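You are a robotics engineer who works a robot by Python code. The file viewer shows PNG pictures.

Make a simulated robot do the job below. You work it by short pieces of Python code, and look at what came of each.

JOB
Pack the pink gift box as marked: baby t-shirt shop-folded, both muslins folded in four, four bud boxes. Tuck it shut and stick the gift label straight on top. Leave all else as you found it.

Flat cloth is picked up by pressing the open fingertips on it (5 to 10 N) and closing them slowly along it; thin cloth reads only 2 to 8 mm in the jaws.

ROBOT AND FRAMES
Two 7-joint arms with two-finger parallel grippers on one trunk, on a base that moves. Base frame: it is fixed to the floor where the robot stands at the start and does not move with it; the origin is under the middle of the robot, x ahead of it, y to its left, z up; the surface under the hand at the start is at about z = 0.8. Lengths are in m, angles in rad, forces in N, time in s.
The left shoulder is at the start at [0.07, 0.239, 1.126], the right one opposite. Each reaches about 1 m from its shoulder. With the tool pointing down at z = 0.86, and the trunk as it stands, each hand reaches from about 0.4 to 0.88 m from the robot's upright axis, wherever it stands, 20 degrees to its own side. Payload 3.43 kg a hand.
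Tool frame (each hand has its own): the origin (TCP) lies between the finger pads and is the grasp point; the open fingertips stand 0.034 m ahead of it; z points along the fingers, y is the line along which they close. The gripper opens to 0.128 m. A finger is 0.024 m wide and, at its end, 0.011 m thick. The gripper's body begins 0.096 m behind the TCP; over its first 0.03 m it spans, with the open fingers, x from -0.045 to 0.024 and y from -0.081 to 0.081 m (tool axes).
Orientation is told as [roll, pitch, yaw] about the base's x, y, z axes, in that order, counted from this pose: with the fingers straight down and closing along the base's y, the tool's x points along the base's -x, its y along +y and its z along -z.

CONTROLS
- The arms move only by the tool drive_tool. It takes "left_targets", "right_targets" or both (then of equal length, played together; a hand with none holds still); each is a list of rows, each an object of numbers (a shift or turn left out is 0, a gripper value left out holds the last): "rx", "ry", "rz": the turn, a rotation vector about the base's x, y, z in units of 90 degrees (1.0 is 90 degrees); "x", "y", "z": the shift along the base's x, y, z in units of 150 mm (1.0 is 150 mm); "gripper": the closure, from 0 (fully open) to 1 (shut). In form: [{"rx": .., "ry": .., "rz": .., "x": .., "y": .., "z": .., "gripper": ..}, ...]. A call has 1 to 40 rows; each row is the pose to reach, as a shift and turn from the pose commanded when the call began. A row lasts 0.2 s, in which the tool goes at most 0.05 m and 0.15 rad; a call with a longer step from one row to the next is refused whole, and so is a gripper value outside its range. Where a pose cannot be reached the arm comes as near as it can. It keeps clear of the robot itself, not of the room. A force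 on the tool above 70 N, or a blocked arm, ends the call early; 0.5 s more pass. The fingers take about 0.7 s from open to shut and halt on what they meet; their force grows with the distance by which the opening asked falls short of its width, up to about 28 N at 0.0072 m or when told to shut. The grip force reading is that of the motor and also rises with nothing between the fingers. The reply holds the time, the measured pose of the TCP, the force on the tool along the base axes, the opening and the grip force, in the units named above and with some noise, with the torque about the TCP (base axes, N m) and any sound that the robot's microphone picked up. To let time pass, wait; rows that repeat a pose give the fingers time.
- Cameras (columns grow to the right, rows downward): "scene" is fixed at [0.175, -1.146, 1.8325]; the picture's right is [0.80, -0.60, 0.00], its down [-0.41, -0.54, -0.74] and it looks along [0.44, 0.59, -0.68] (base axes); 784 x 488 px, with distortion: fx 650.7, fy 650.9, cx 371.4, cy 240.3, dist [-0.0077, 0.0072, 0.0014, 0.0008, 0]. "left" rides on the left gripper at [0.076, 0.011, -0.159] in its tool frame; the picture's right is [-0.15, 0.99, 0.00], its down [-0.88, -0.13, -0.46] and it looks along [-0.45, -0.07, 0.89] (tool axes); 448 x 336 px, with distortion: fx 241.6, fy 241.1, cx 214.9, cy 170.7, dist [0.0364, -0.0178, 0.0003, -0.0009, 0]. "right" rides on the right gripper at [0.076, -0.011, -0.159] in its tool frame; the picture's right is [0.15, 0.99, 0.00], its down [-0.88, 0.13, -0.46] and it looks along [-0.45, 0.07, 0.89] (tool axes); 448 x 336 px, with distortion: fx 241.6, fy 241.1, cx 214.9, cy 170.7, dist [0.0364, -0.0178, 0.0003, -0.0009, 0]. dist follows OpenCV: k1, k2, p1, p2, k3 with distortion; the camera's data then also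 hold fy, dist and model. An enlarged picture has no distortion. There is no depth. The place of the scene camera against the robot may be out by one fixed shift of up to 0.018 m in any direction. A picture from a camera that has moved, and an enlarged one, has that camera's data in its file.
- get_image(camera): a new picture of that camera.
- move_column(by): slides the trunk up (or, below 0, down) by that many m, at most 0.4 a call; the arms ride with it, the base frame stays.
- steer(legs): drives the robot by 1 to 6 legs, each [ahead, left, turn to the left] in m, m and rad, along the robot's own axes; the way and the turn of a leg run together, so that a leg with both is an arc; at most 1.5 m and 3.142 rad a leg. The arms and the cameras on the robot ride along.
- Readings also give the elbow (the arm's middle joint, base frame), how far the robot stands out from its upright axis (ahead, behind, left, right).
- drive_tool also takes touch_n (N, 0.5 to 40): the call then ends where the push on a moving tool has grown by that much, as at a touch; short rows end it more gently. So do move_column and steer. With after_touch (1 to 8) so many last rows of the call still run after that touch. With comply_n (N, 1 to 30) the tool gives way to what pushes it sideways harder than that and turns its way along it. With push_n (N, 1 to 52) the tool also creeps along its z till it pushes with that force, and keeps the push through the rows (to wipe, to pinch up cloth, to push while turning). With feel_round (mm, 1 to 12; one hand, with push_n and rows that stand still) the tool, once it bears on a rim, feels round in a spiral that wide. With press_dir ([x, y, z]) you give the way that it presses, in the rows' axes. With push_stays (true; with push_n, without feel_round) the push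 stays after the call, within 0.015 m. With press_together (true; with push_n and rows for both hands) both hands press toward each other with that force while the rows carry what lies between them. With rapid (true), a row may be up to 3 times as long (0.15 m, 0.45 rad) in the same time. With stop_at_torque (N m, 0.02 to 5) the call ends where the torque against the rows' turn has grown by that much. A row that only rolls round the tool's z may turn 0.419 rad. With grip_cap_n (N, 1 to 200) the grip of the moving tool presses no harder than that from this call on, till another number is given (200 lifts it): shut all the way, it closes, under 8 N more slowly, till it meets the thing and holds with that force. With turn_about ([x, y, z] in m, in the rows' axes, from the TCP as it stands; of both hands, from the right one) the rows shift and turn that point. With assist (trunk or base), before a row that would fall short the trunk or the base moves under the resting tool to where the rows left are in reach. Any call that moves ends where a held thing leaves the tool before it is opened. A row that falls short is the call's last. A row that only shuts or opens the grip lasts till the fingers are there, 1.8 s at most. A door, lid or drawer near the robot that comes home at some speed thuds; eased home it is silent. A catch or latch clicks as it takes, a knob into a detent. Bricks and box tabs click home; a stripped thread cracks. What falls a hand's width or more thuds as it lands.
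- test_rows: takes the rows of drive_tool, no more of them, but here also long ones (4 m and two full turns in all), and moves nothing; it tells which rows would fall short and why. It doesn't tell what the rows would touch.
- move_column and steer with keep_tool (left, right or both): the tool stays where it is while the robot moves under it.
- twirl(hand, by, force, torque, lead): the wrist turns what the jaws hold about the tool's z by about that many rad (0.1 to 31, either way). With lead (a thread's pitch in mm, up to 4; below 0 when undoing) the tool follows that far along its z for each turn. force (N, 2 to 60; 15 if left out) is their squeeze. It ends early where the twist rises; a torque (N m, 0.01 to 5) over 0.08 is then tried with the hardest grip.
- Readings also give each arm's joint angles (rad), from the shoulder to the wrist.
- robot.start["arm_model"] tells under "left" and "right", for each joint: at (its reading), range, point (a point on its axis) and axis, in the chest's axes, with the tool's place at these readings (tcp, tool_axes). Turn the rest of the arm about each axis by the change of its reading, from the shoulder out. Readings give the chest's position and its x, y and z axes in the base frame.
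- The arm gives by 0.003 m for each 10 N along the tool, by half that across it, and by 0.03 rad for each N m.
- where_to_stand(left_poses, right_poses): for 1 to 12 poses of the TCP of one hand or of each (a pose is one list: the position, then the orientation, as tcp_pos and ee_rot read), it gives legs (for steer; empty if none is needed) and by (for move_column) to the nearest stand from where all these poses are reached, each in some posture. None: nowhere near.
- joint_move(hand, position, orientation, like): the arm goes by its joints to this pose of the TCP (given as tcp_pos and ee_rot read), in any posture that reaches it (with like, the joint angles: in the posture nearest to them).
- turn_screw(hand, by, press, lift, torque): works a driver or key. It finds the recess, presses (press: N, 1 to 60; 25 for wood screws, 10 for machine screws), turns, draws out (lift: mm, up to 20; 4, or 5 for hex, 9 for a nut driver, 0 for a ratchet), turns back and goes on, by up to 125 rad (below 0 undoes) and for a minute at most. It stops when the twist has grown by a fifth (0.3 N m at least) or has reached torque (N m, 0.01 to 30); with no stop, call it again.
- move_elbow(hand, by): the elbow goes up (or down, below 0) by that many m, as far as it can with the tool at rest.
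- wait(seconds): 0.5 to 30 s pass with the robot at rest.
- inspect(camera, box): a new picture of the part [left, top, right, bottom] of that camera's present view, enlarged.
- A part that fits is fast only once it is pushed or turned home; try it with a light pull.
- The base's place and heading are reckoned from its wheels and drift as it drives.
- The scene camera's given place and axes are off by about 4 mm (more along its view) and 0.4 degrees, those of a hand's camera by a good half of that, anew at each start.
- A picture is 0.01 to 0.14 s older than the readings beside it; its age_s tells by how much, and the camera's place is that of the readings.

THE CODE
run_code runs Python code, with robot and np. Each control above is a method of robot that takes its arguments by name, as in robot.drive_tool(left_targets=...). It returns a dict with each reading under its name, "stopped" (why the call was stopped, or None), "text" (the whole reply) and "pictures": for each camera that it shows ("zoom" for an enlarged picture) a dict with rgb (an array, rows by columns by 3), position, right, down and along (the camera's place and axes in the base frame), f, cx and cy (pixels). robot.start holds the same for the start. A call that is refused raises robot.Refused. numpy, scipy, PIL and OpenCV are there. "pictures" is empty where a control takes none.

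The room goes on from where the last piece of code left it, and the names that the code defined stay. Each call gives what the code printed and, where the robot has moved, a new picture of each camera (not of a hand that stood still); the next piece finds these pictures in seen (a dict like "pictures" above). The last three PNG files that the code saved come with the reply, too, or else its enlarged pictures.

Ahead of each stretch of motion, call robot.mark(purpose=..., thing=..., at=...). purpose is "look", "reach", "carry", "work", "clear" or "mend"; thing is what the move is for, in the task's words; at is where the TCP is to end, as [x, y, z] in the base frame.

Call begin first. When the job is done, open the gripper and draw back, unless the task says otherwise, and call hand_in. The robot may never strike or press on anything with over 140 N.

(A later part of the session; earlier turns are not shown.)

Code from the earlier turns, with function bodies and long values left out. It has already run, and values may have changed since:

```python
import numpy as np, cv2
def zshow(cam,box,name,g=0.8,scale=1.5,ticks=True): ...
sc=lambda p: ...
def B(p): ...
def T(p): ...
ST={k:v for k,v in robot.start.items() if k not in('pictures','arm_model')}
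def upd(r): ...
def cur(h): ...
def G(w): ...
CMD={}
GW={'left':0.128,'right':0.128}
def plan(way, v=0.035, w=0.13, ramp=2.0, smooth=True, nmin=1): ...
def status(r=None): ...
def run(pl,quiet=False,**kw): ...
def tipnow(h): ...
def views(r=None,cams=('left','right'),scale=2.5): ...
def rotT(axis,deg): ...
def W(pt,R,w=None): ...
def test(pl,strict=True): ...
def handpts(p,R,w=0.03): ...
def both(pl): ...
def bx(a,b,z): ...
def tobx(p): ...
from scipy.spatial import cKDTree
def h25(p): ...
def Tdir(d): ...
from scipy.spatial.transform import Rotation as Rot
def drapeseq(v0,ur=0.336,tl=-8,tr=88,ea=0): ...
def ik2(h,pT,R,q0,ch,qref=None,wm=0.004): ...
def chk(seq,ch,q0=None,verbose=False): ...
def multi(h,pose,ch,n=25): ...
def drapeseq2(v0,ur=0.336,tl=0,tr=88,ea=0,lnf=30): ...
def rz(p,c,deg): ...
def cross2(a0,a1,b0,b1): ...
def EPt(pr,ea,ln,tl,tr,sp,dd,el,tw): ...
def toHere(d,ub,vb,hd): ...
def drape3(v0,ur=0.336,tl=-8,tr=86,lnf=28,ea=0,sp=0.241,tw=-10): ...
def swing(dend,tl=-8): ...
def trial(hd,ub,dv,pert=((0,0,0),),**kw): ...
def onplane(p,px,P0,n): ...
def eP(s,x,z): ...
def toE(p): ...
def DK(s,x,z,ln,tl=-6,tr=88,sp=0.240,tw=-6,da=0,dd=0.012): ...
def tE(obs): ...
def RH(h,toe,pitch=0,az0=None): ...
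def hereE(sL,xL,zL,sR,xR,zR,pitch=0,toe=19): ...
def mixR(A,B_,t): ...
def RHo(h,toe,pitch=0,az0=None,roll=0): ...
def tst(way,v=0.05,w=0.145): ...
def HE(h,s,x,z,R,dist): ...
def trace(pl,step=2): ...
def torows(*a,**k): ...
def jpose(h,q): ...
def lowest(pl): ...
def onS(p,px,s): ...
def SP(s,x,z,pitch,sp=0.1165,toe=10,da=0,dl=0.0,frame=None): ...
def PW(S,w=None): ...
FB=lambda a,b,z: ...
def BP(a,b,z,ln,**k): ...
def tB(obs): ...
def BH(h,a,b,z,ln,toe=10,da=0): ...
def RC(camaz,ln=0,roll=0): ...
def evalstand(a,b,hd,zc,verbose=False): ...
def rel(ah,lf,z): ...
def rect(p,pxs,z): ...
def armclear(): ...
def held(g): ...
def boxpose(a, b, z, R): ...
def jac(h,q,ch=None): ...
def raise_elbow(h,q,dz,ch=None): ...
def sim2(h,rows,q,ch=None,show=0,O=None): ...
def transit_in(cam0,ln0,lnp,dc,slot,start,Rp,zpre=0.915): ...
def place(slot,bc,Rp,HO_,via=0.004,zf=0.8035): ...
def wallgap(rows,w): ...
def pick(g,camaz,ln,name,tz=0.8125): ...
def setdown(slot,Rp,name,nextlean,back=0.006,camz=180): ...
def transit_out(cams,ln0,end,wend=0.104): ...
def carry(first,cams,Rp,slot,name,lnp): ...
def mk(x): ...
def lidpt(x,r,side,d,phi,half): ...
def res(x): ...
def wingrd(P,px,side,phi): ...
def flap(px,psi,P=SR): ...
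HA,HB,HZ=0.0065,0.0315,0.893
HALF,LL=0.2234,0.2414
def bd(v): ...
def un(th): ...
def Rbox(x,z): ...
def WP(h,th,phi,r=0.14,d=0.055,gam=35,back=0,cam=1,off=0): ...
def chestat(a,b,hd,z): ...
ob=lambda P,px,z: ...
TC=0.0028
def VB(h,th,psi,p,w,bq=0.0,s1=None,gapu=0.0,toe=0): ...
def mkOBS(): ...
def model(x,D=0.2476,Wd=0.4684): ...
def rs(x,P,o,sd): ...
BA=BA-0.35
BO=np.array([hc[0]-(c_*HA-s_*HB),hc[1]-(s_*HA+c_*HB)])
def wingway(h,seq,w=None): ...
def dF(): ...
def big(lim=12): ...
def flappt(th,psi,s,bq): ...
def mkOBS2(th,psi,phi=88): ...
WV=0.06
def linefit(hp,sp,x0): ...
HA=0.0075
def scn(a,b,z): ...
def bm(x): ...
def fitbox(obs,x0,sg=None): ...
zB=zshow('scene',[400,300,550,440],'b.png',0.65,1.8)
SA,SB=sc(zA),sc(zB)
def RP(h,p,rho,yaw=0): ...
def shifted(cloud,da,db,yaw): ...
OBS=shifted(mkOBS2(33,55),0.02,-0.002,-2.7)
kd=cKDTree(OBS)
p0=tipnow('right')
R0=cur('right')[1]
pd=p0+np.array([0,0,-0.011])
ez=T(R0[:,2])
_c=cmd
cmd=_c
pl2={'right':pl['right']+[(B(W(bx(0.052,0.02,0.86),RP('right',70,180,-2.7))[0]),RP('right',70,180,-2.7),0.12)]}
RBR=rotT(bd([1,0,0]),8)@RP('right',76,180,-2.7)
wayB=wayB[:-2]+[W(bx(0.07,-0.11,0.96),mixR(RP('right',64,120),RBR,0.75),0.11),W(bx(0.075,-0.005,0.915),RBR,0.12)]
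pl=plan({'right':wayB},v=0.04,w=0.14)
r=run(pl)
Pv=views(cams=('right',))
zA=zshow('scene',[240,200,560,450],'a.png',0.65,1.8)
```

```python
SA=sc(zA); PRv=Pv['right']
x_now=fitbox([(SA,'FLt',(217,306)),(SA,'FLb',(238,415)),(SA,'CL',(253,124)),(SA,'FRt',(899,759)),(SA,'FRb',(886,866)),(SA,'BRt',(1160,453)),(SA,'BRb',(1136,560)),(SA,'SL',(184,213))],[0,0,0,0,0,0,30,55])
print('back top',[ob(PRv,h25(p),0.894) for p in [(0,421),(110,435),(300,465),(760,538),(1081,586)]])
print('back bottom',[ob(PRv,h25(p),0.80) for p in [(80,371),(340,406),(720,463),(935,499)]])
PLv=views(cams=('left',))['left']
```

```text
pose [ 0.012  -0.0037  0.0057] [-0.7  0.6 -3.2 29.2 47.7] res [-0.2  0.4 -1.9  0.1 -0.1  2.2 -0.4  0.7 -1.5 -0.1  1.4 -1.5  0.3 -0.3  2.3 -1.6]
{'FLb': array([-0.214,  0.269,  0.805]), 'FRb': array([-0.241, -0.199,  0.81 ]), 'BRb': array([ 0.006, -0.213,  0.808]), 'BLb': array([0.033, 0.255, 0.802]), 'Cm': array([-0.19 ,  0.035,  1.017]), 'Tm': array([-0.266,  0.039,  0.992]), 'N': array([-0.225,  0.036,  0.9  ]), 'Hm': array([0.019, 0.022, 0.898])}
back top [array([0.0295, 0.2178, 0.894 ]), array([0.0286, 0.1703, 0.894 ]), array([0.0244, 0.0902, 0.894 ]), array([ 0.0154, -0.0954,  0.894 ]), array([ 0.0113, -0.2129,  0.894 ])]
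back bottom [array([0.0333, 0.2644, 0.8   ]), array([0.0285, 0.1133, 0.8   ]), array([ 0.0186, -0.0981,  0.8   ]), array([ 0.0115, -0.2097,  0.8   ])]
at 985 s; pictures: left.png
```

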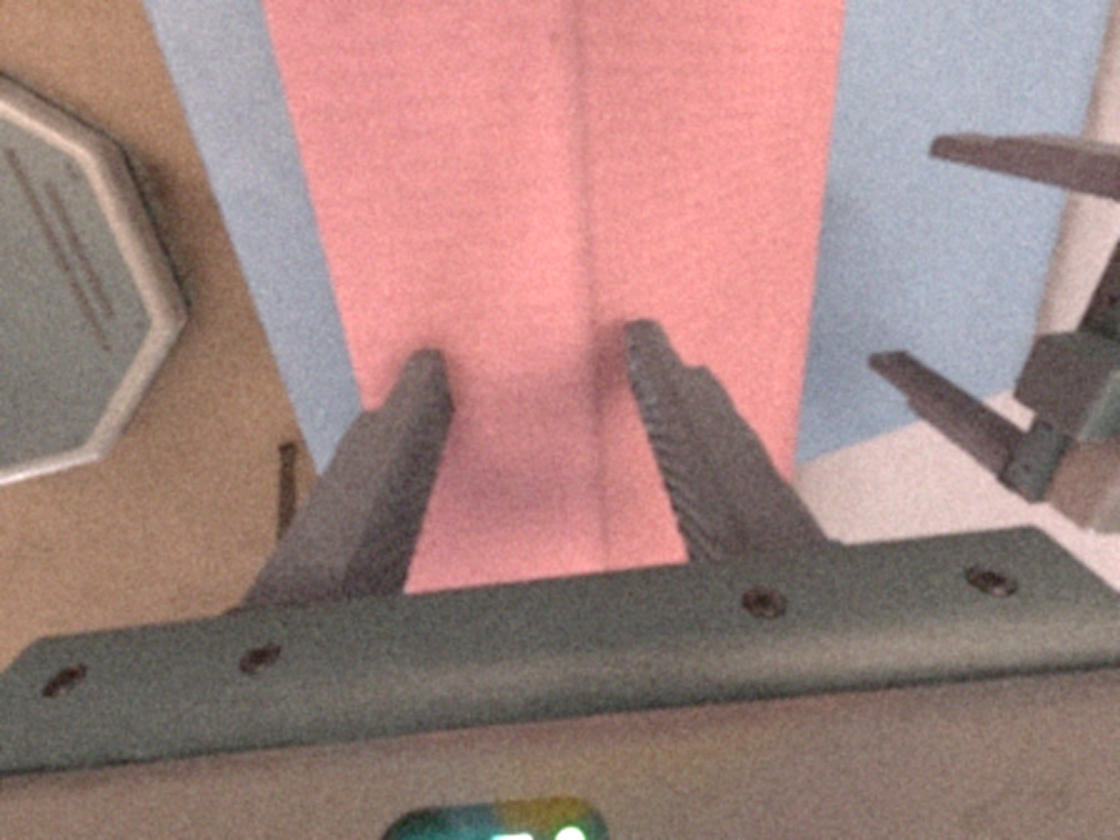

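```python
def reframe(a,b,dyaw):
    global BO,BA
    hc=bx(a,b,0)[:2]; BA=BA+dyaw; c_,s_=np.cos(np.radians(BA)),np.sin(np.radians(BA))
    BO=np.array([hc[0]-(c_*HA-s_*HB),hc[1]-(s_*HA+c_*HB)])
FR1=(BO.copy(),BA)
reframe(0.0208,0.025,-2.6)
OBS=mkOBS2(29,48); kd=cKDTree(OBS)
p,R=cur('left'); lo=tobx(T(p+0.034*R[:,2]-R[:,1]*0.03*np.sign(bd([1,0,0])@T(R[:,1])))); print('lower tip',lo)
for th in (28.5,29.2,30):
    C=flappt(th,0,0,0); d=lo-C; print(th,C,np.hypot(d[0],d[2]),th+np.degrees(np.arctan2(-d[2],-d[0])))
def hline(P,pts,z):
    return [ob(P,h25(p),z) for p in pts]
print('crease',hline(PLv,[(575,20),(592,300),(605,560)],1.012),'tip',hline(PLv,[(268,20),(320,230),(358,400)],0.987),'hinge',hline(PLv,[(843,20),(800,440)],0.895))
print(flappt(29.2,48,0.08,0))
RBR=RP('right',76,180)@Rot.from_euler('x',-8,degrees=True).as_matrix()
if tobx(T(RBR[:,2])+np.array([*BO,0]))[1]<0: RBR=RP('right',76,180)@Rot.from_euler('x',8,degrees=True).as_matrix()
print(tobx(T(RBR[:,2])+np.array([*BO,0])),tobx(tipnow('right')))
```

```text
lower tip [-0.2463  0.0279  1.0033]
28.5 [-0.2046  0.0315  1.0082] 0.04193282061561416 35.197942152675964
29.2 [-0.2032  0.0315  1.0108] 0.04371337165530726 39.044699451732015
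30 [-0.2016  0.0315  1.0137] 0.04592860974575232 43.093510292175175
crease [array([-0.1958,  0.1294,  1.012 ]), array([-0.1957,  0.05  ,  1.012 ]), array([-0.197 , -0.0609,  1.012 ])] tip [array([-0.2759,  0.1368,  0.987 ]), array([-0.2763,  0.0818,  0.987 ]), array([-0.278 ,  0.0235,  0.987 ])] hinge [array([0.0109, 0.1381, 0.895 ]), array([ 0.0123, -0.1141,  0.895 ])]
[-0.279   0.0315  0.985 ]
[ 0.2396  0.1392 -0.9609] [0.0638 0.0052 0.9157]
at 985 s; pictures: none, as the robot has not moved
```

```python
HA_R=HA; HA=0.0095; TH=29.2; SS=0.048; PS=109
from scipy.optimize import brentq
pE=brentq(lambda p: VB('left',TH,PS,p,WV,gapu=0.002)[2][0]-SS,45,85) if False else None
for p in (60,63,66,69): print(p,VB('left',TH,PS,p,WV,s1=SS)[2])
pE=min(np.arange(55,80,0.5),key=lambda p:abs(VB('left',TH,PS,p,WV,s1=SS)[2][2]-0.002)); print(pE)
BRp=bx(HA_R+0.0014+0.0215,0.005,0.86)
robot.mark(purpose='reach',thing='gift box back wall',at=[float(x) for x in B(W(BRp,RBR)[0])])
l0=VB('left',TH,41,69.5,WV,s1=SS)[:2]; l1=VB('left',TH,44,69,WV,s1=SS)[:2]
pl=plan({'right':[W(BRp+bd([0.008,0,0.012]),RBR),W(BRp,RBR)],'left':[W(*l0),W(*l1)]},v=0.014,w=0.08); test(pl); both(pl)
r=run(pl,quiet=True); print(r['stopped'],ST['left_force'],ST['right_force'])
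F0={h:(np.array(ST[h+'_force']),np.array(ST[h+'_ft_torque'])) for h in('left','right')}
robot.mark(purpose='work',thing='gift box tuck flap',at=[float(x) for x in B(W(*VB('left',TH,PS,pE,WV,s1=SS)[:2])[0])])
wy=[W(*VB('left',TH,p,np.interp(p,[44,PS],[69,pE]),WV,s1=SS)[:2]) for p in np.linspace(44,PS,9)[1:]]
for seg in (wy[:5],wy[5:]):
    pl=plan({'left':seg},v=0.007,w=0.08,ramp=1.5); test(pl)
    r=run(pl,quiet=True); print(r['stopped'],dF(),ST['left_grip_width'])
    if r['stopped'] or big(20): break
status(r); Pv=views(); zA=zshow('scene',[240,200,560,450],'a.png',0.65,1.8)
```

```text
60 (0.048, np.float64(0.045), np.float64(0.0043))
63 (0.048, np.float64(0.0477), np.float64(0.0026))
66 (0.048, np.float64(0.0502), np.float64(0.0008))
69 (0.048, np.float64(0.0527), np.float64(-0.0011))
64.0
7 rows; every row is in reach
right err 0.0 {'upper': 0.184, 'fore': 0.128, 'hand': 0.029} q [ 1.4   0.17 -1.92  1.01  1.5  -0.91 -2.19] el [ 0.3068 -0.9931  1.2508]
left err 0.0 {'upper': 0.364, 'fore': 0.226, 'hand': 0.09} q [ 1.84  0.2  -2.09  2.12  1.18 -1.16  0.41] el [ 0.3694 -0.4169  1.4313]
hand-hand 0.109 arm-hand 0.076
None [-1.7, -1.8, 1.6] [0.9, -0.7, 0.2]
7 rows; every row is in reach
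None {'left': (array([-7.3,  3.4,  2.7]), array([ 0.  ,  0.17, -0.15])), 'right': (array([ 4.3, -0.2,  0.8]), array([-0.07, -0.05, -0.14]))} 0.0614
5 rows; every row is in reach
None {'left': (array([-7.7,  3. ,  0.3]), array([ 0.07,  0.12, -0.14])), 'right': (array([5.8, 0.5, 1.2]), array([-0.13, -0.07, -0.18]))} 0.061
stopped: None
  > left joints allow a turn about the tool's z of: [3.84, -3.316]
left T [ 0.4055 -0.7176  1.0065] z-ax [ 0.43 -0.07 -0.9 ] y-ax [ 0.89 -0.15  0.43] F [-9.2  3.   1.9] w 0.061 gf 3.1 q [ 1.77  0.19 -2.13  2.05  1.02 -1.16  0.44] el [ 0.374 -0.423  1.4  ]
right T [ 0.6211 -0.7847  0.8949] z-ax [ 0.25  0.09 -0.96] y-ax [-0.14 -0.98 -0.12] F [ 6.5 -1.3  1.4] w 0.1196 gf 0.1 q [ 1.42  0.16 -1.93  1.02  1.5  -0.92 -2.17] el [ 0.307 -0.991  1.257]
t 989.7 chest [-0.1424 -0.6573  1.3332] base [0.0372, -0.6721, 0.165]
at 990 s; pictures: scene, right, left, left.png, right.png, a.png
```

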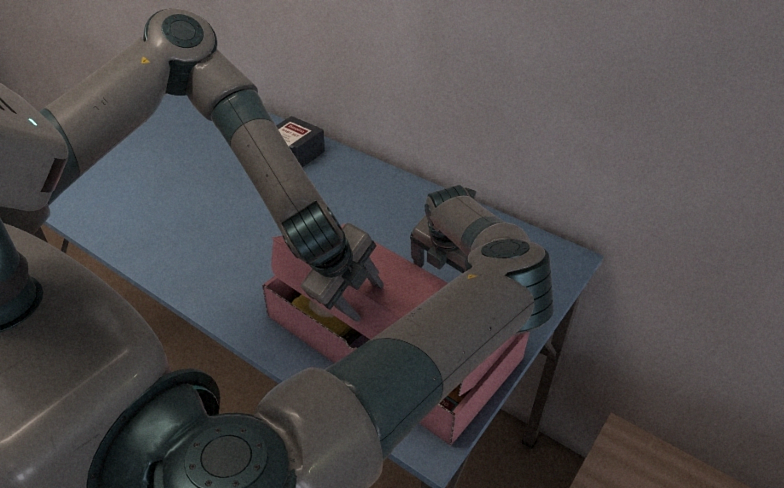

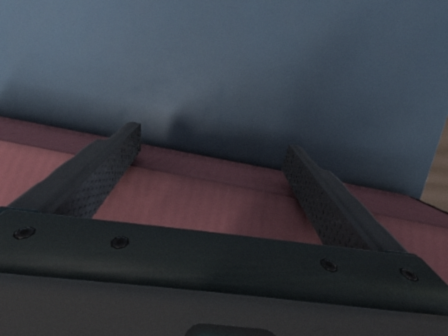

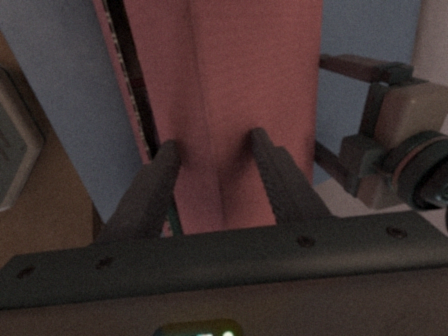

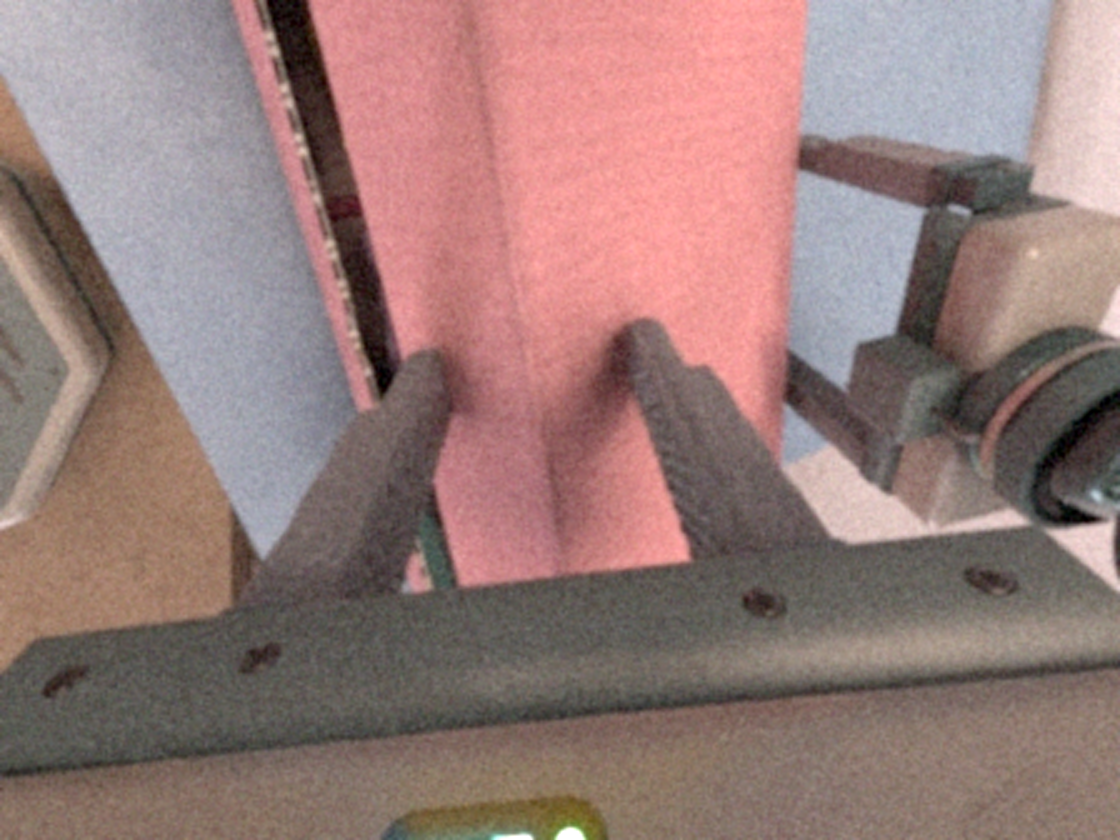

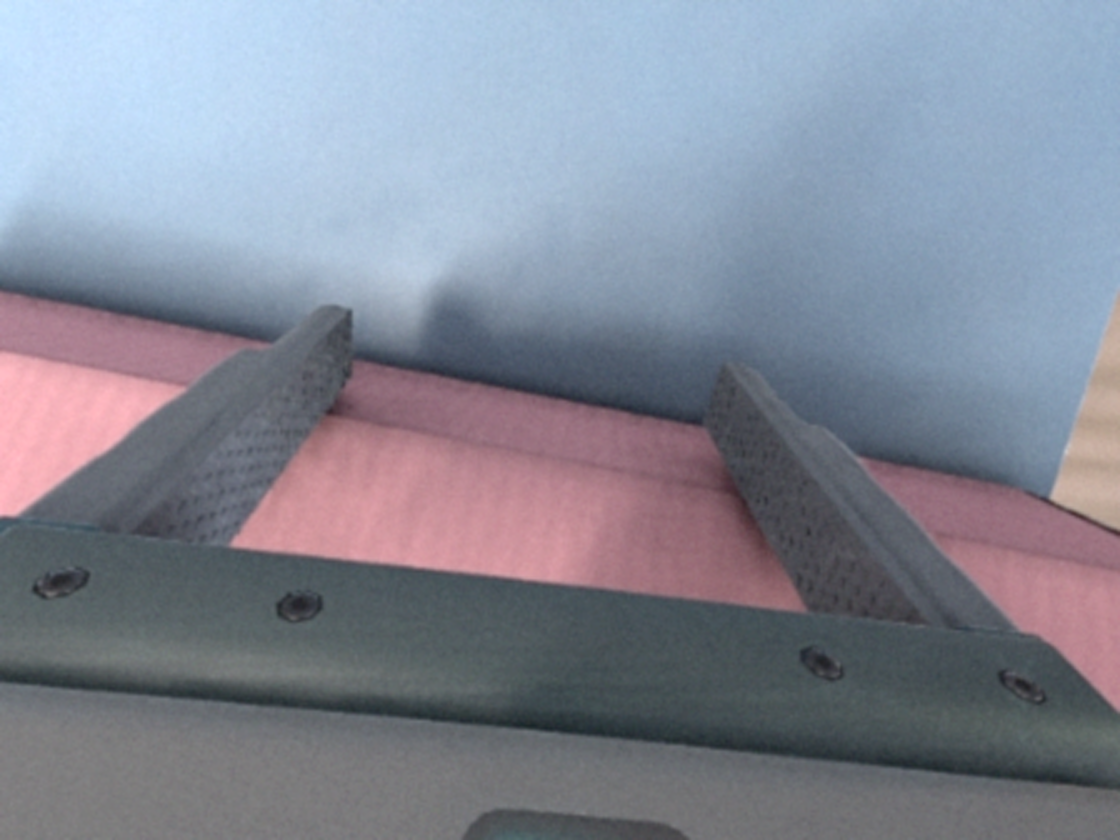

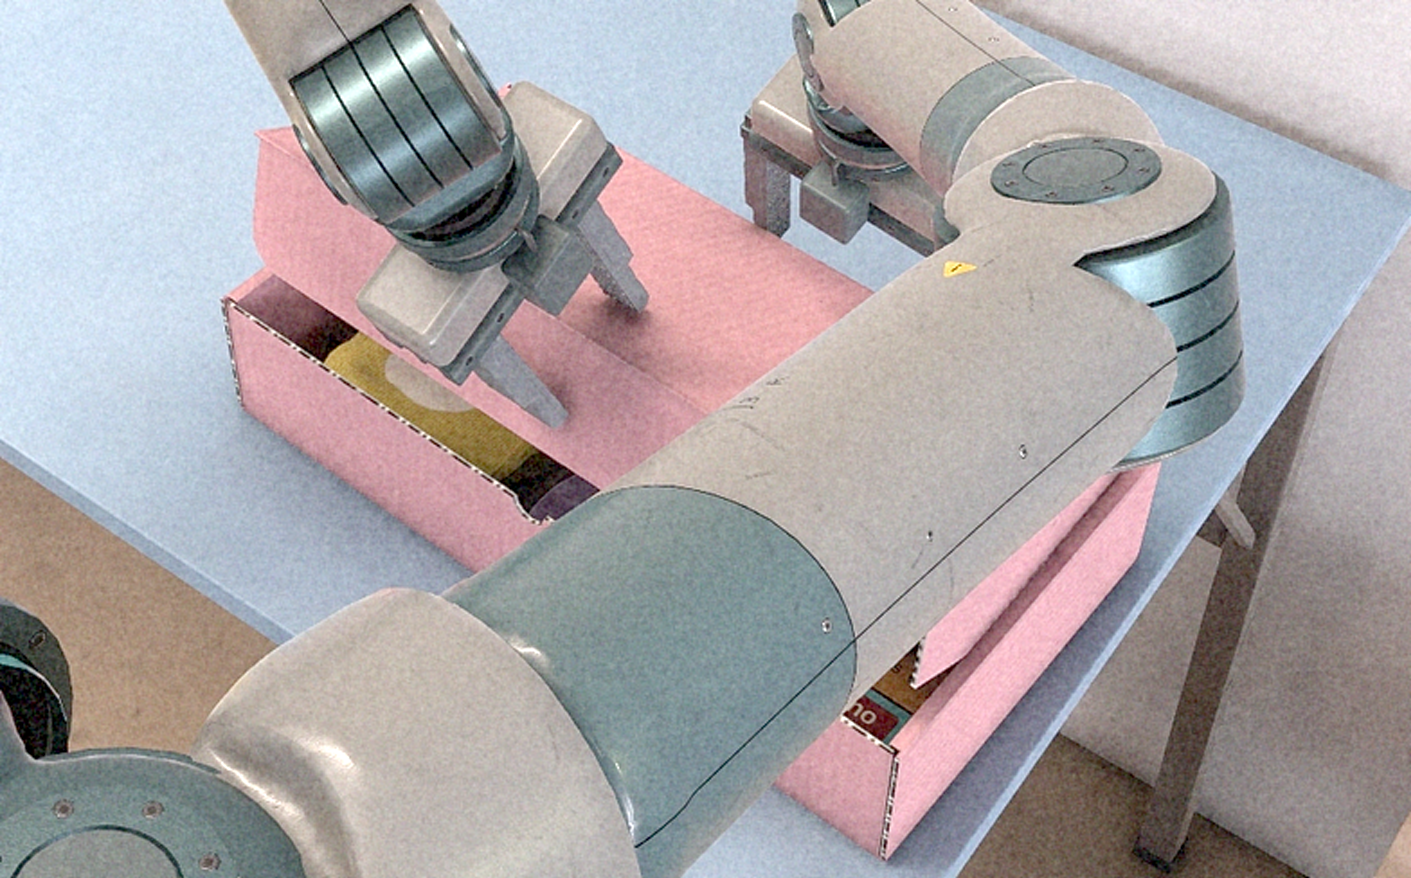

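```python
SA=sc(zA); PLv=Pv['left']
x_now=fitbox([(SA,'FLt',(223,299)),(SA,'FLb',(243,408)),(SA,'CL',(256,132)),(SA,'FRt',(899,754)),(SA,'FRb',(886,861)),(SA,'BRb',(1139,556)),(SA,'SL',(254,228))],[0.012,-0.004,0.005,-0.6,0.5,-3.2,29,100],sg=[1,1,0.002,0.3,0.3,50,100,100])
for z in (0.926,0.932): print('tip',z,hline(PLv,[(310,0),(385,290),(457,585)],z))
print('rim',hline(PLv,[(260,0),(332,230),(375,390)],0.893),'hinge',hline(PLv,[(806,20),(780,440)],0.895),'crease',hline(PLv,[(478,20),(530,330),(557,560)],1.008))
p,R=cur('left'); print(tobx(T(p+0.034*R[:,2]-R[:,1]*0.0305*np.sign(bd([1,0,0])@T(R[:,1])))),flappt(TH,PS,SS,0))
def clear_of_rim(th,psi,L=0.2405):
    u,n=un(th); ps=np.radians(psi); t=L*u+0.08*(np.cos(ps)*u-np.sin(ps)*n); return np.round(t,4),round(0.2433-0.0014-np.linalg.norm(t),4)
print([clear_of_rim(28.5,p) for p in (100,102,104,106)])
```

```text
pose [ 0.0173 -0.0032  0.0051] [ -0.7   0.4  -3.7  27.5 102.1] res [ 0.4  0.4 -0.8 -0.1  0.4  0.6  0.3  0.3 -0.7 -0.7  0.6  0.1 -0.3 -0.6]
{'FLb': array([-0.207,  0.27 ,  0.804]), 'FRb': array([-0.237, -0.198,  0.809]), 'BRb': array([ 0.01 , -0.213,  0.808]), 'BLb': array([0.04 , 0.254, 0.802]), 'Cm': array([-0.188,  0.036,  1.01 ]), 'Tm': array([-0.21 ,  0.037,  0.933]), 'N': array([-0.22 ,  0.037,  0.899]), 'Hm': array([0.024, 0.022, 0.897])}
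tip 0.926 [array([-0.2175,  0.1492,  0.926 ]), array([-0.2189,  0.0606,  0.926 ]), array([-0.2222, -0.0814,  0.926 ])]
tip 0.932 [array([-0.2186,  0.1481,  0.932 ]), array([-0.2198,  0.0619,  0.932 ]), array([-0.2231, -0.0764,  0.932 ])]
rim [array([-0.228 ,  0.1561,  0.893 ]), array([-0.2272,  0.0812,  0.893 ]), array([-0.2293,  0.0122,  0.893 ])] hinge [array([0.016 , 0.1293, 0.895 ]), array([ 0.0101, -0.1016,  0.895 ])] crease [array([-0.1976,  0.1287,  1.008 ]), array([-0.1974,  0.0581,  1.008 ]), array([-0.2011, -0.0204,  1.008 ])]
[-0.2115  0.032   0.9627] [-0.2097  0.0315  0.9635]
[(array([-0.2367,  0.    ,  0.0389]), np.float64(0.002)), (array([-0.2341,  0.    ,  0.0381]), np.float64(0.0048)), (array([-0.2314,  0.    ,  0.0373]), np.float64(0.0075)), (array([-0.2287,  0.    ,  0.0367]), np.float64(0.0103))]
at 990 s; pictures: none, as the robot has not moved
```

```python
HA=0.0125; PS=110
robot.mark(purpose='work',thing='gift box lid and tuck flap',at=[float(x) for x in B(W(*VB('left',14.5,PS,54,WV,s1=SS)[:2])[0])])
pf=lambda th: np.interp(th,[14.5,29.2],[54,64])
pl=plan({'left':[W(*VB('left',t,PS,pf(t),WV,s1=SS)[:2]) for t in (27,24,21.5)]},v=0.008,w=0.05,ramp=1.5); test(pl)
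r=run(pl); print(dF(),ST['left_grip_width'])
Pv=views(cams=('left',)); zA=zshow('scene',[240,220,420,380],'a.png',0.65,1.8)
```

```text
6 rows; every row is in reach
stopped: None
  > left joints allow a turn about the tool's z of: [4.014, -4.014]
left T [ 0.3984 -0.7166  0.9778] z-ax [ 0.51 -0.08 -0.86] y-ax [ 0.85 -0.14  0.51] F [-7.2  2.8  2.2] w 0.0605 gf 1.7 q [ 1.7   0.16 -2.19  2.09  0.83 -1.24  0.58] el [ 0.377 -0.437  1.372]
right T [ 0.6211 -0.7847  0.8949] z-ax [ 0.25  0.09 -0.96] y-ax [-0.14 -0.98 -0.12] F [ 6.6 -1.5  1.6] w 0.1196 gf 0.1 q [ 1.42  0.16 -1.93  1.02  1.5  -0.92 -2.17] el [ 0.307 -0.991  1.257]
t 991.4 chest [-0.1423 -0.6573  1.3332] base [0.0372, -0.6721, 0.165]
{'left': (array([-5.7,  3.2,  0.6]), array([ 0.05,  0.12, -0.16])), 'right': (array([5.9, 0.4, 1.4]), array([-0.16, -0.04, -0.18]))} 0.0605
at 991 s; pictures: scene, left, left.png, a.png
```

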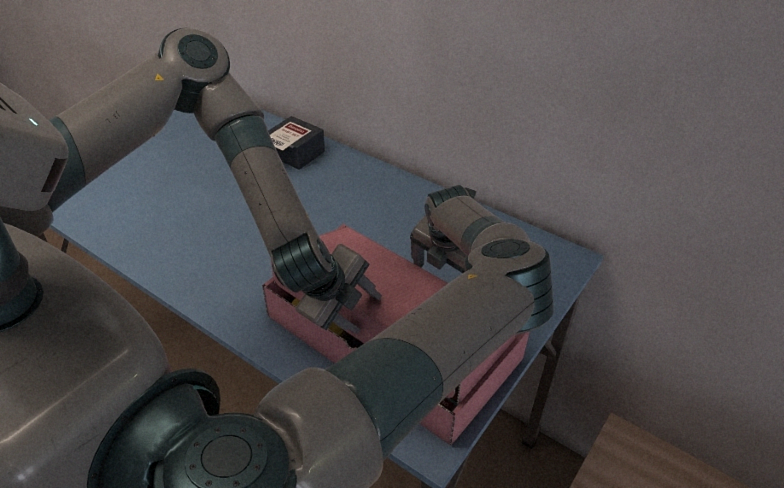

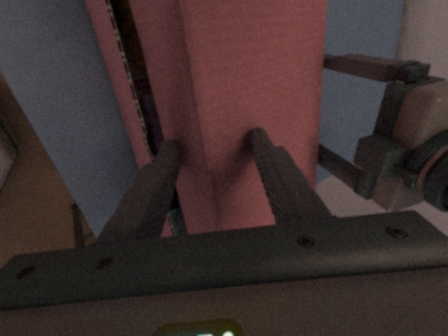

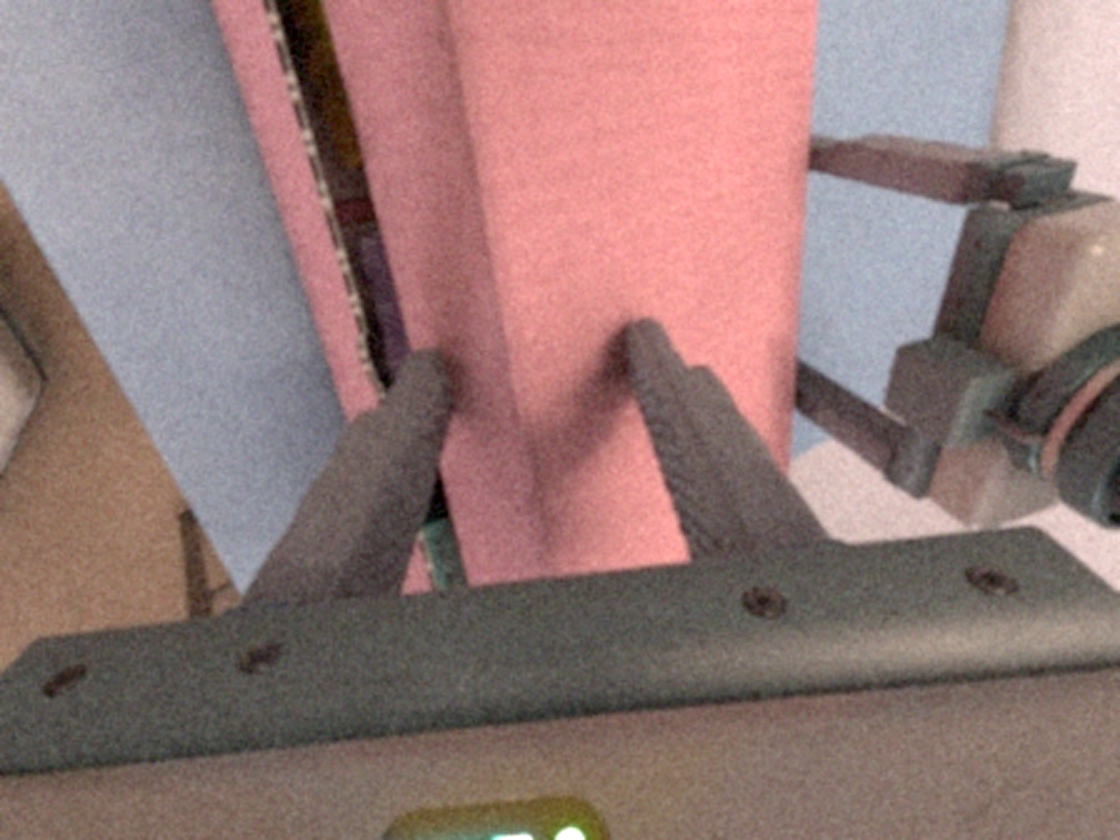

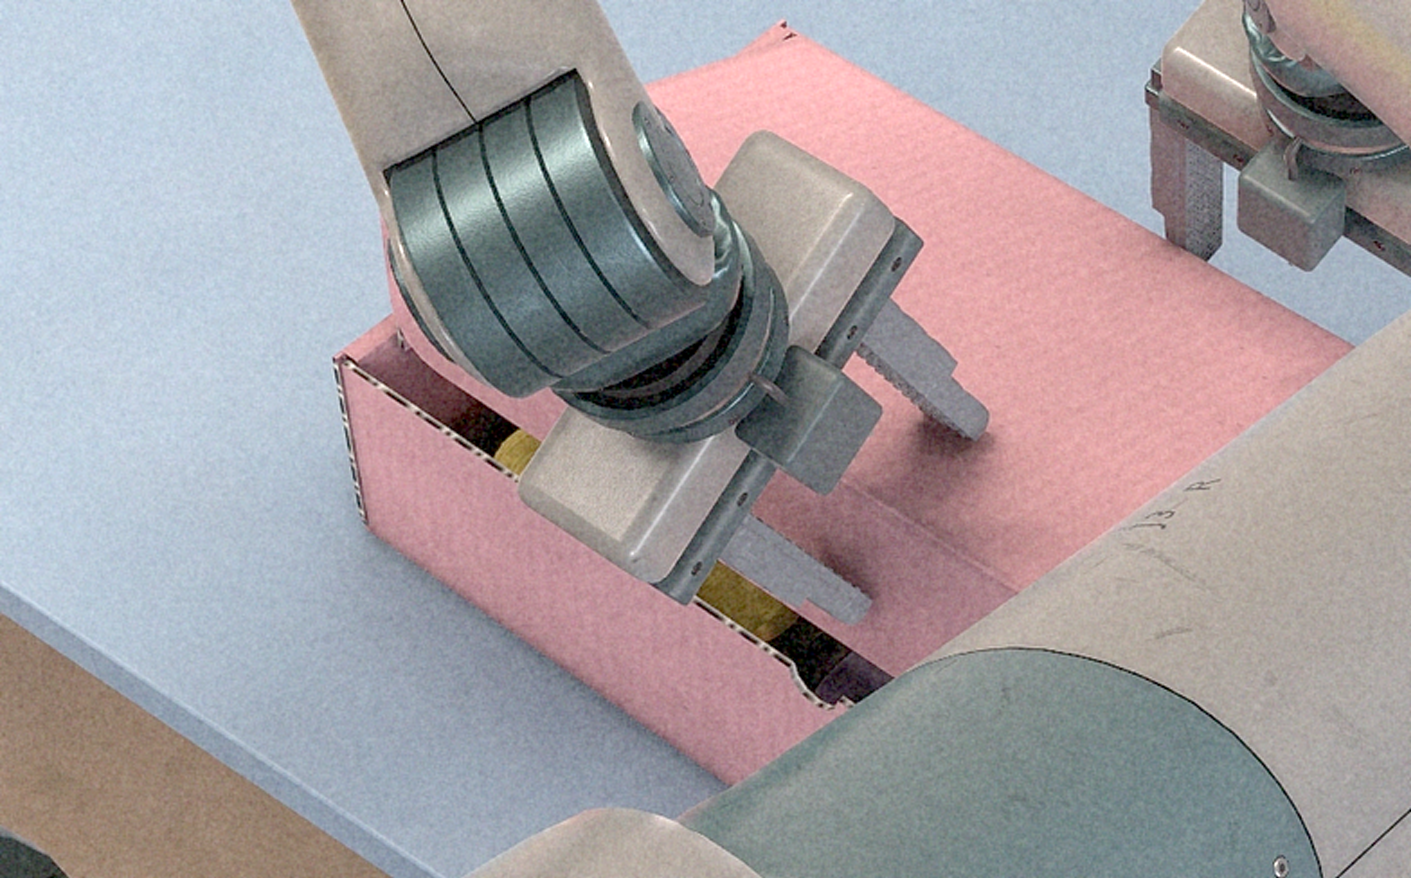

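```python
def UP(th,r_,p,w,h='left',gapu=0.0):
    u,n=un(th); pr=np.radians(p); y=np.array([np.sin(pr),0,np.cos(pr)]); z=np.array([np.cos(pr),0,-np.sin(pr)])
    up=np.array([HA,HB,HZ])+r_*u+(TC/2+gapu)*n
    return W(bx(*(up-w*y/2)),Rbox([0,1,0],z),w)
e=VB('left',14.5,PS,54,WV,s1=SS); print(e[2]); RU=LL-e[2][1]
pl=plan({'left':[W(*VB('left',t,PS,pf(t),WV,s1=SS)[:2]) for t in (19,17,14.5)]},v=0.008,w=0.05,ramp=1.2); test(pl)
r=run(pl,quiet=True); print(r['stopped'],dF())
assert not big(15)
way=[UP(13.5,RU,62,0.074),UP(11,RU,68,0.086),UP(7,RU,70,0.088),UP(3,RU,70,0.088)]
pl=plan({'left':way},v=0.009,w=0.06,ramp=1.2); test(pl)
for p,R,w in pl['left']: print(np.round(tobx(T(p+0.034*R[:,2]-R[:,1]*(w/2)*np.sign(bd([1,0,0])@T(R[:,1])))),3),end=' ')
r=run(pl); print(dF())
Pv=views(cams=('left',)); zA=zshow('scene',[240,200,560,450],'a.png',0.65,1.8)
```

```text
(0.048, np.float64(0.0533), np.float64(-0.0007))
5 rows; every row is in reach
None {'left': (array([-4.7,  3.9,  0.3]), array([ 0.18, -0.18, -0.24])), 'right': (array([5.9, 0. , 1.5]), array([-0.11, -0.01, -0.16]))}
9 rows; every row is in reach
[-0.22   0.031  0.905] [-0.227  0.031  0.904] [-0.234  0.031  0.904] [-0.241  0.031  0.902] [-0.25   0.031  0.899] [-0.255  0.031  0.893] [-0.257  0.031  0.885] [-0.258  0.031  0.877] [-0.258  0.031  0.874] stopped: None
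  > left joints allow a turn about the tool's z of: [3.665, -4.014]
left T [ 0.3804 -0.7142  0.9212] z-ax [ 0.35 -0.06 -0.93] y-ax [ 0.92 -0.15  0.36] F [ 1.5 -0.2  3.1] w 0.0888 gf 1.2 q [ 1.61  0.16 -2.21  1.99  0.93 -1.12  0.48] el [ 0.378 -0.436  1.337]
right T [ 0.619  -0.7836  0.8936] z-ax [ 0.25  0.09 -0.96] y-ax [-0.13 -0.98 -0.12] F [0.4 0.7 0.3] w 0.1196 gf 0.1 q [ 1.41  0.16 -1.93  1.02  1.5  -0.91 -2.17] el [ 0.306 -0.991  1.258]
t 995.2 chest [-0.1418 -0.6576  1.3373] base [0.0372, -0.6721, 0.165]
{'left': (array([3.4, 1.6, 1.5]), array([ 0.14, -0.3 , -0.06])), 'right': (array([-0.5,  1.6,  0.1]), array([-0.27, -0.02, -0.08]))}
at 995 s; pictures: scene, left, left.png, a.png
```

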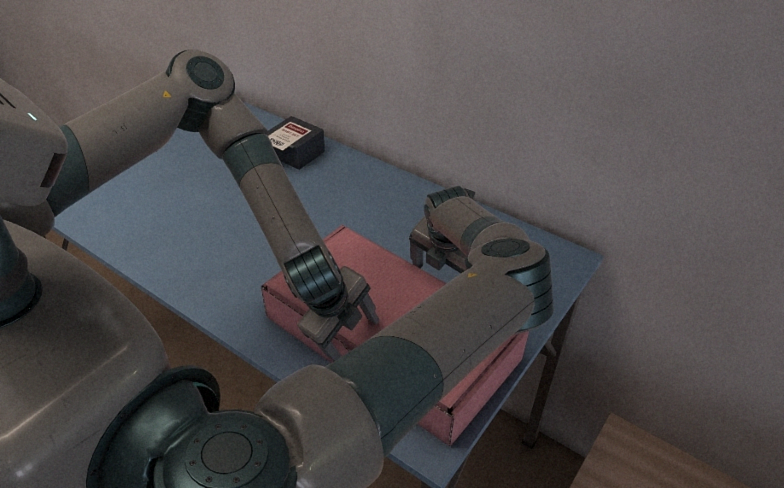

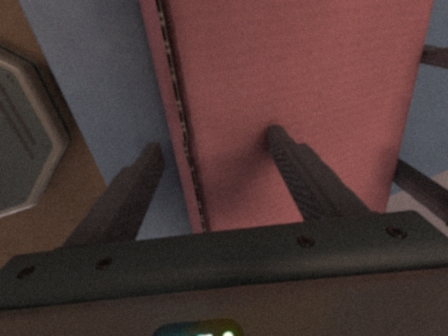

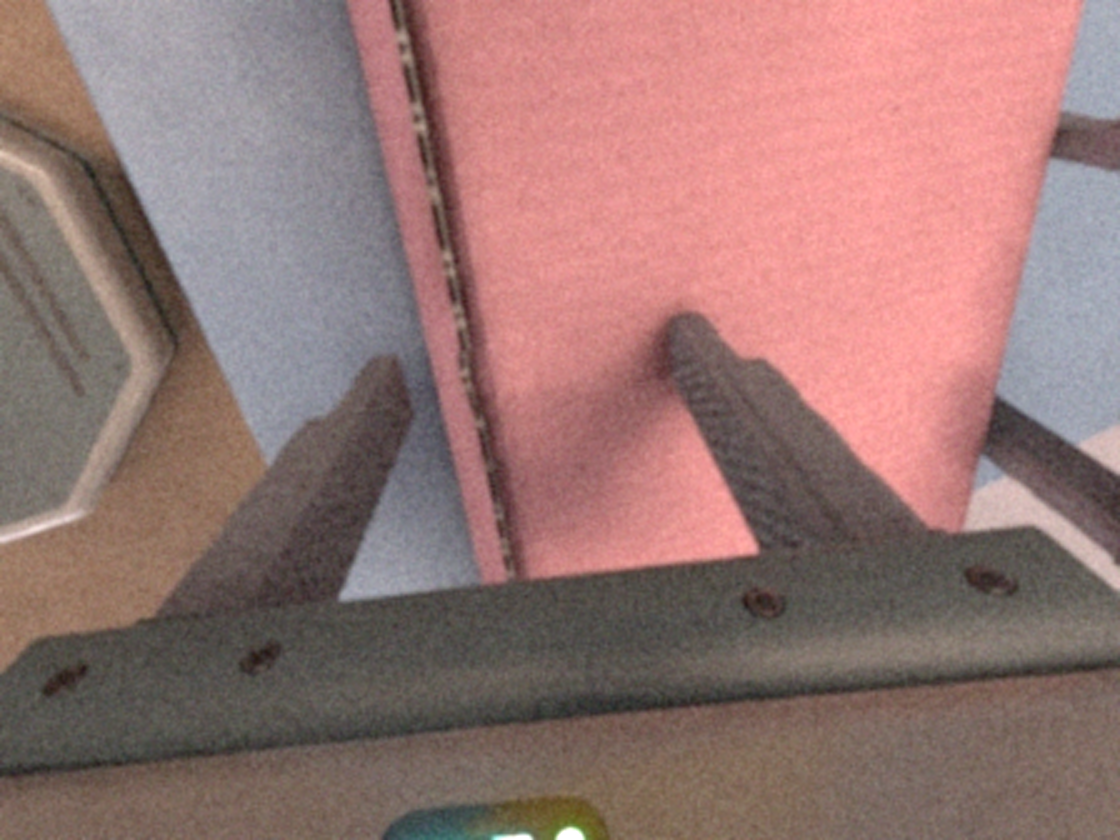

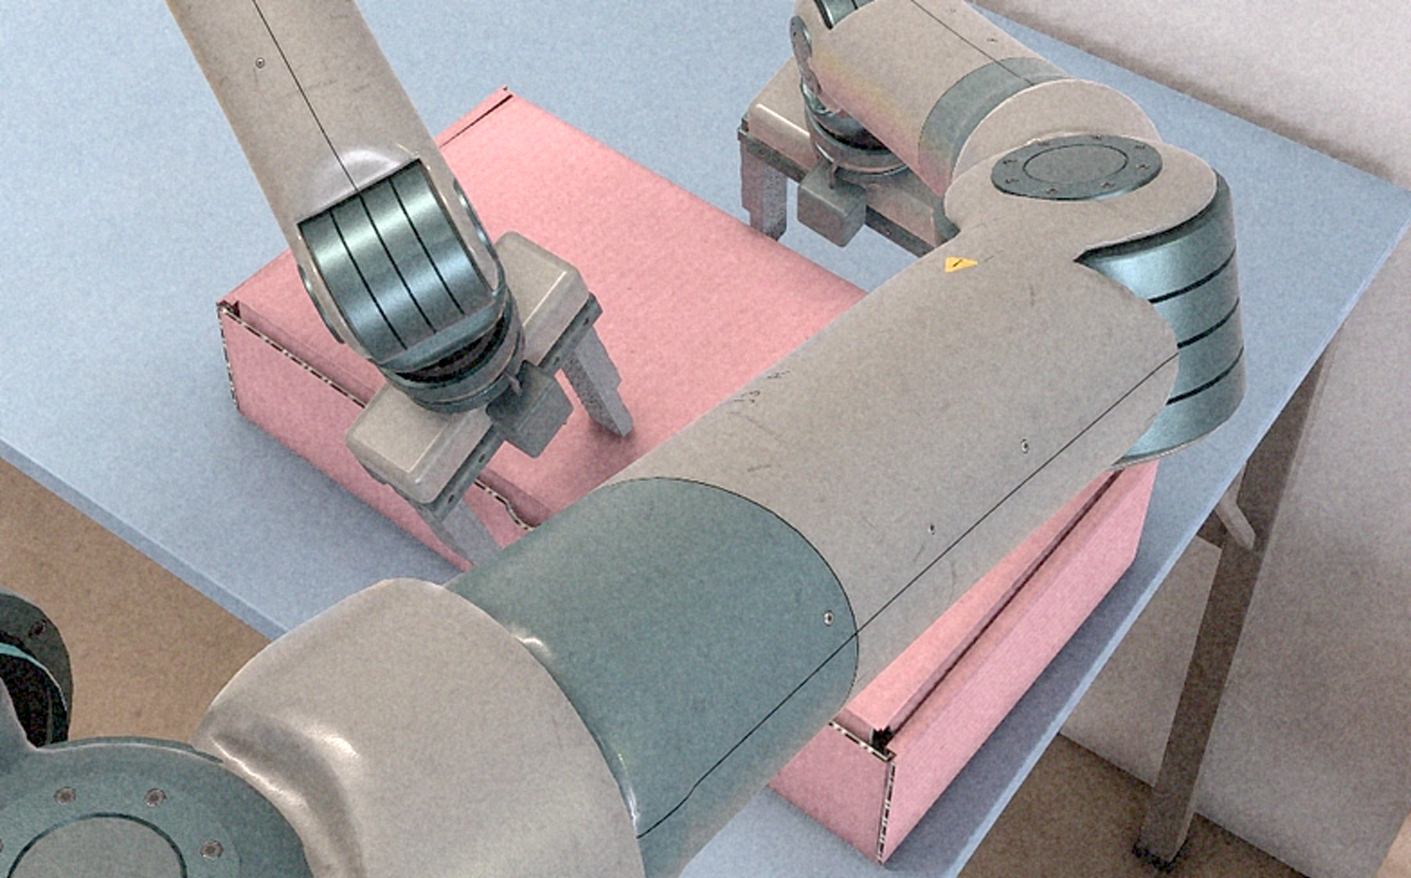

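```python
robot.mark(purpose='work',thing='gift box lid',at=[float(x) for x in B(UP(-0.3,RU,70,0.088)[0])])
pl=plan({'left':[UP(1.5,RU,70,0.088),UP(-0.3,RU,70,0.088)]},v=0.0022,w=0.06,ramp=1.0); test(pl)
r=run(pl,touch_n=10); print(dF())
p,R=cur('left'); print('upper tip',tobx(T(p+0.034*R[:,2]+R[:,1]*0.044*np.sign(bd([1,0,0])@T(R[:,1])))))
zA=zshow('scene',[410,380,490,450],'a.png',0.65,1.5); zB=zshow('scene',[245,265,325,335],'b.png',0.65,1.5)
```

```text
7 rows; every row is in reach
stopped: None
  > left joints allow a turn about the tool's z of: [3.665, -4.014]
left T [ 0.3747 -0.7133  0.9096] z-ax [ 0.34 -0.05 -0.94] y-ax [ 0.93 -0.15  0.34] F [0.3 0.7 2.9] w 0.0886 gf 1.2 q [ 1.59  0.16 -2.21  1.98  0.93 -1.12  0.47] el [ 0.379 -0.437  1.327]
right T [ 0.6191 -0.7837  0.8937] z-ax [ 0.25  0.09 -0.96] y-ax [-0.13 -0.98 -0.12] F [0.4 0.7 0.4] w 0.1196 gf 0.1 q [ 1.41  0.16 -1.93  1.02  1.5  -0.91 -2.17] el [ 0.306 -0.991  1.258]
t 997.1 chest [-0.1418 -0.6576  1.3373] base [0.0372, -0.6721, 0.165]
{'left': (array([2.1, 2.4, 1.3]), array([ 0.01, -0.33, -0.09])), 'right': (array([-0.5,  1.6,  0.2]), array([-0.27, -0.01, -0.09]))}
upper tip [-0.1768  0.0312  0.8928]
at 997 s; pictures: scene, left, a.png, b.png
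```

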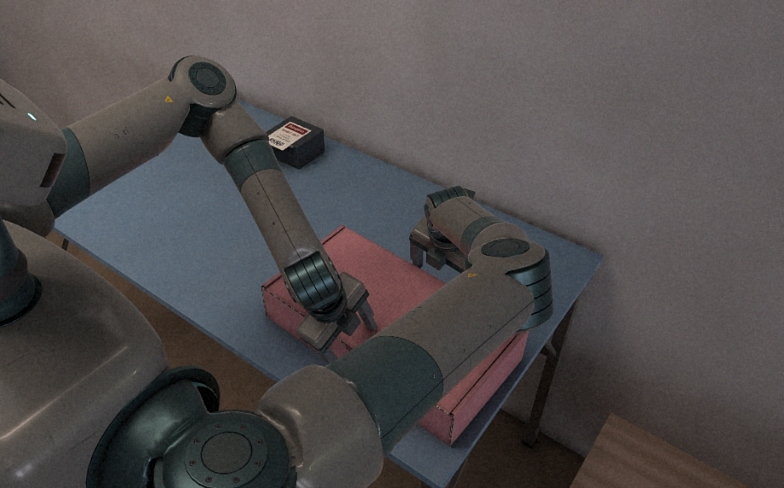

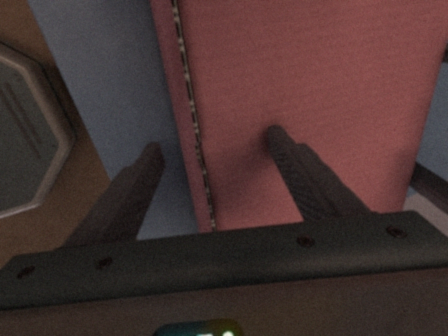

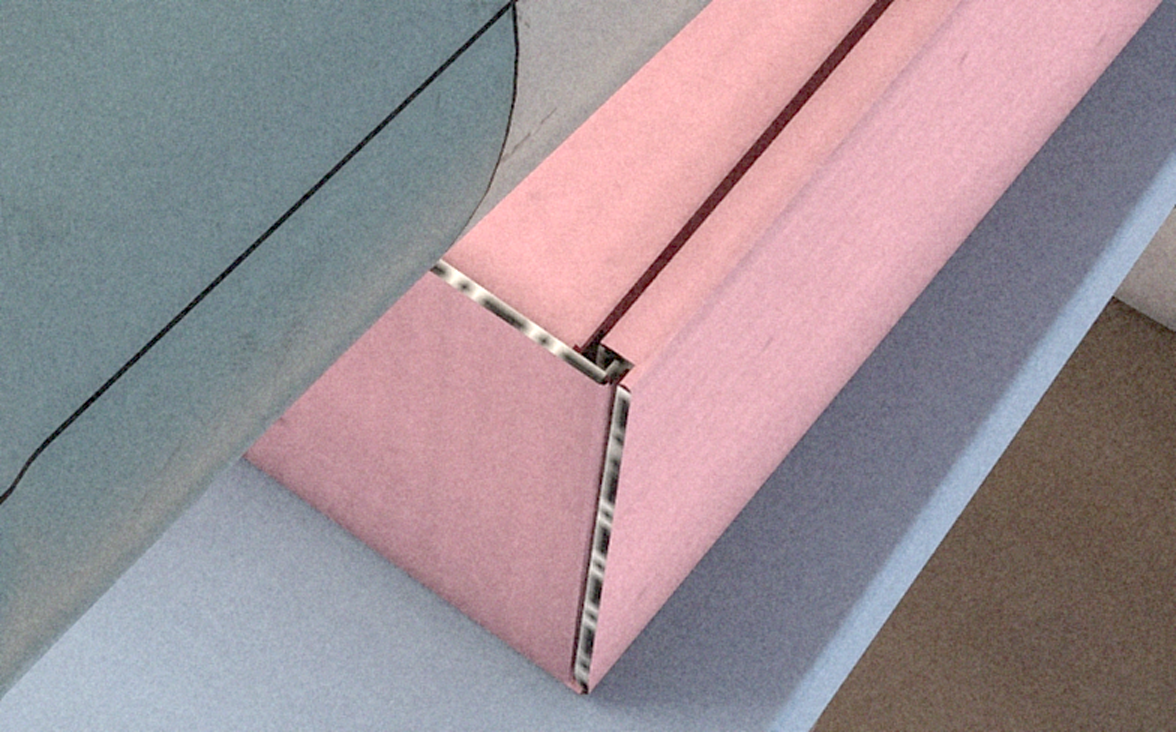

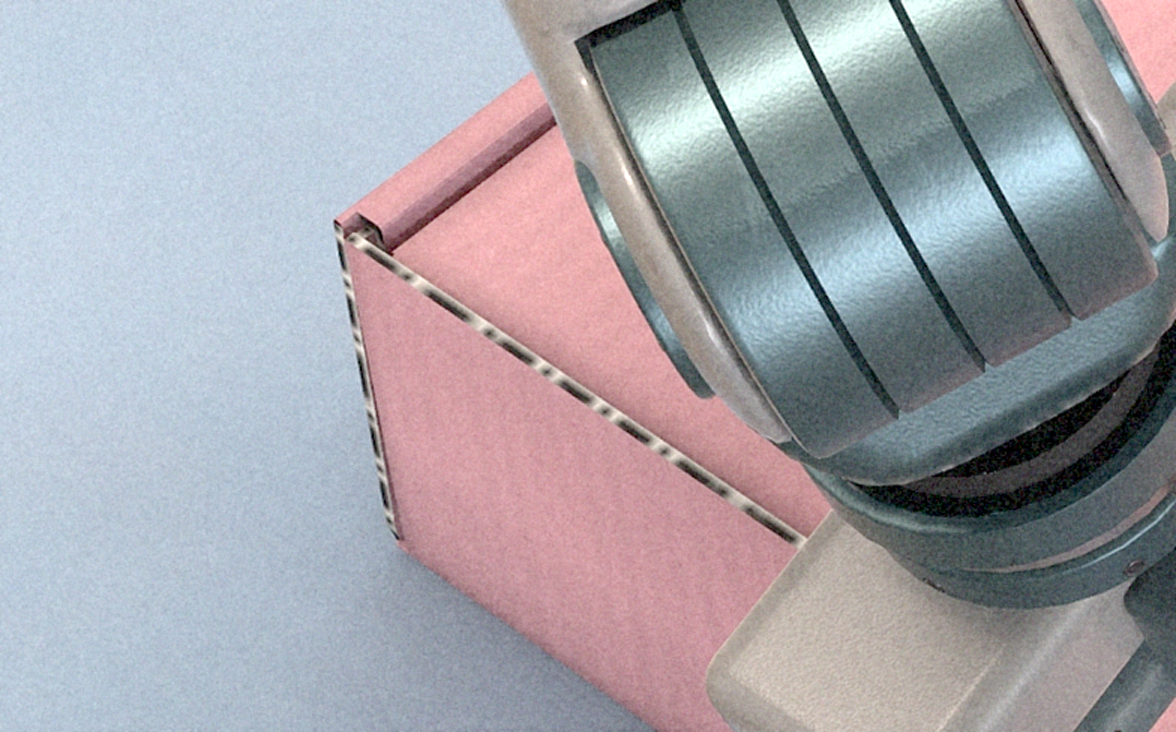

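```python
zD=zshow('scene',[255,108,335,175],'a.png',0.7,1.6)
print(zD['rgb'].shape)
```

```text
(781, 1254, 3)
at 997 s; pictures: a.png
```

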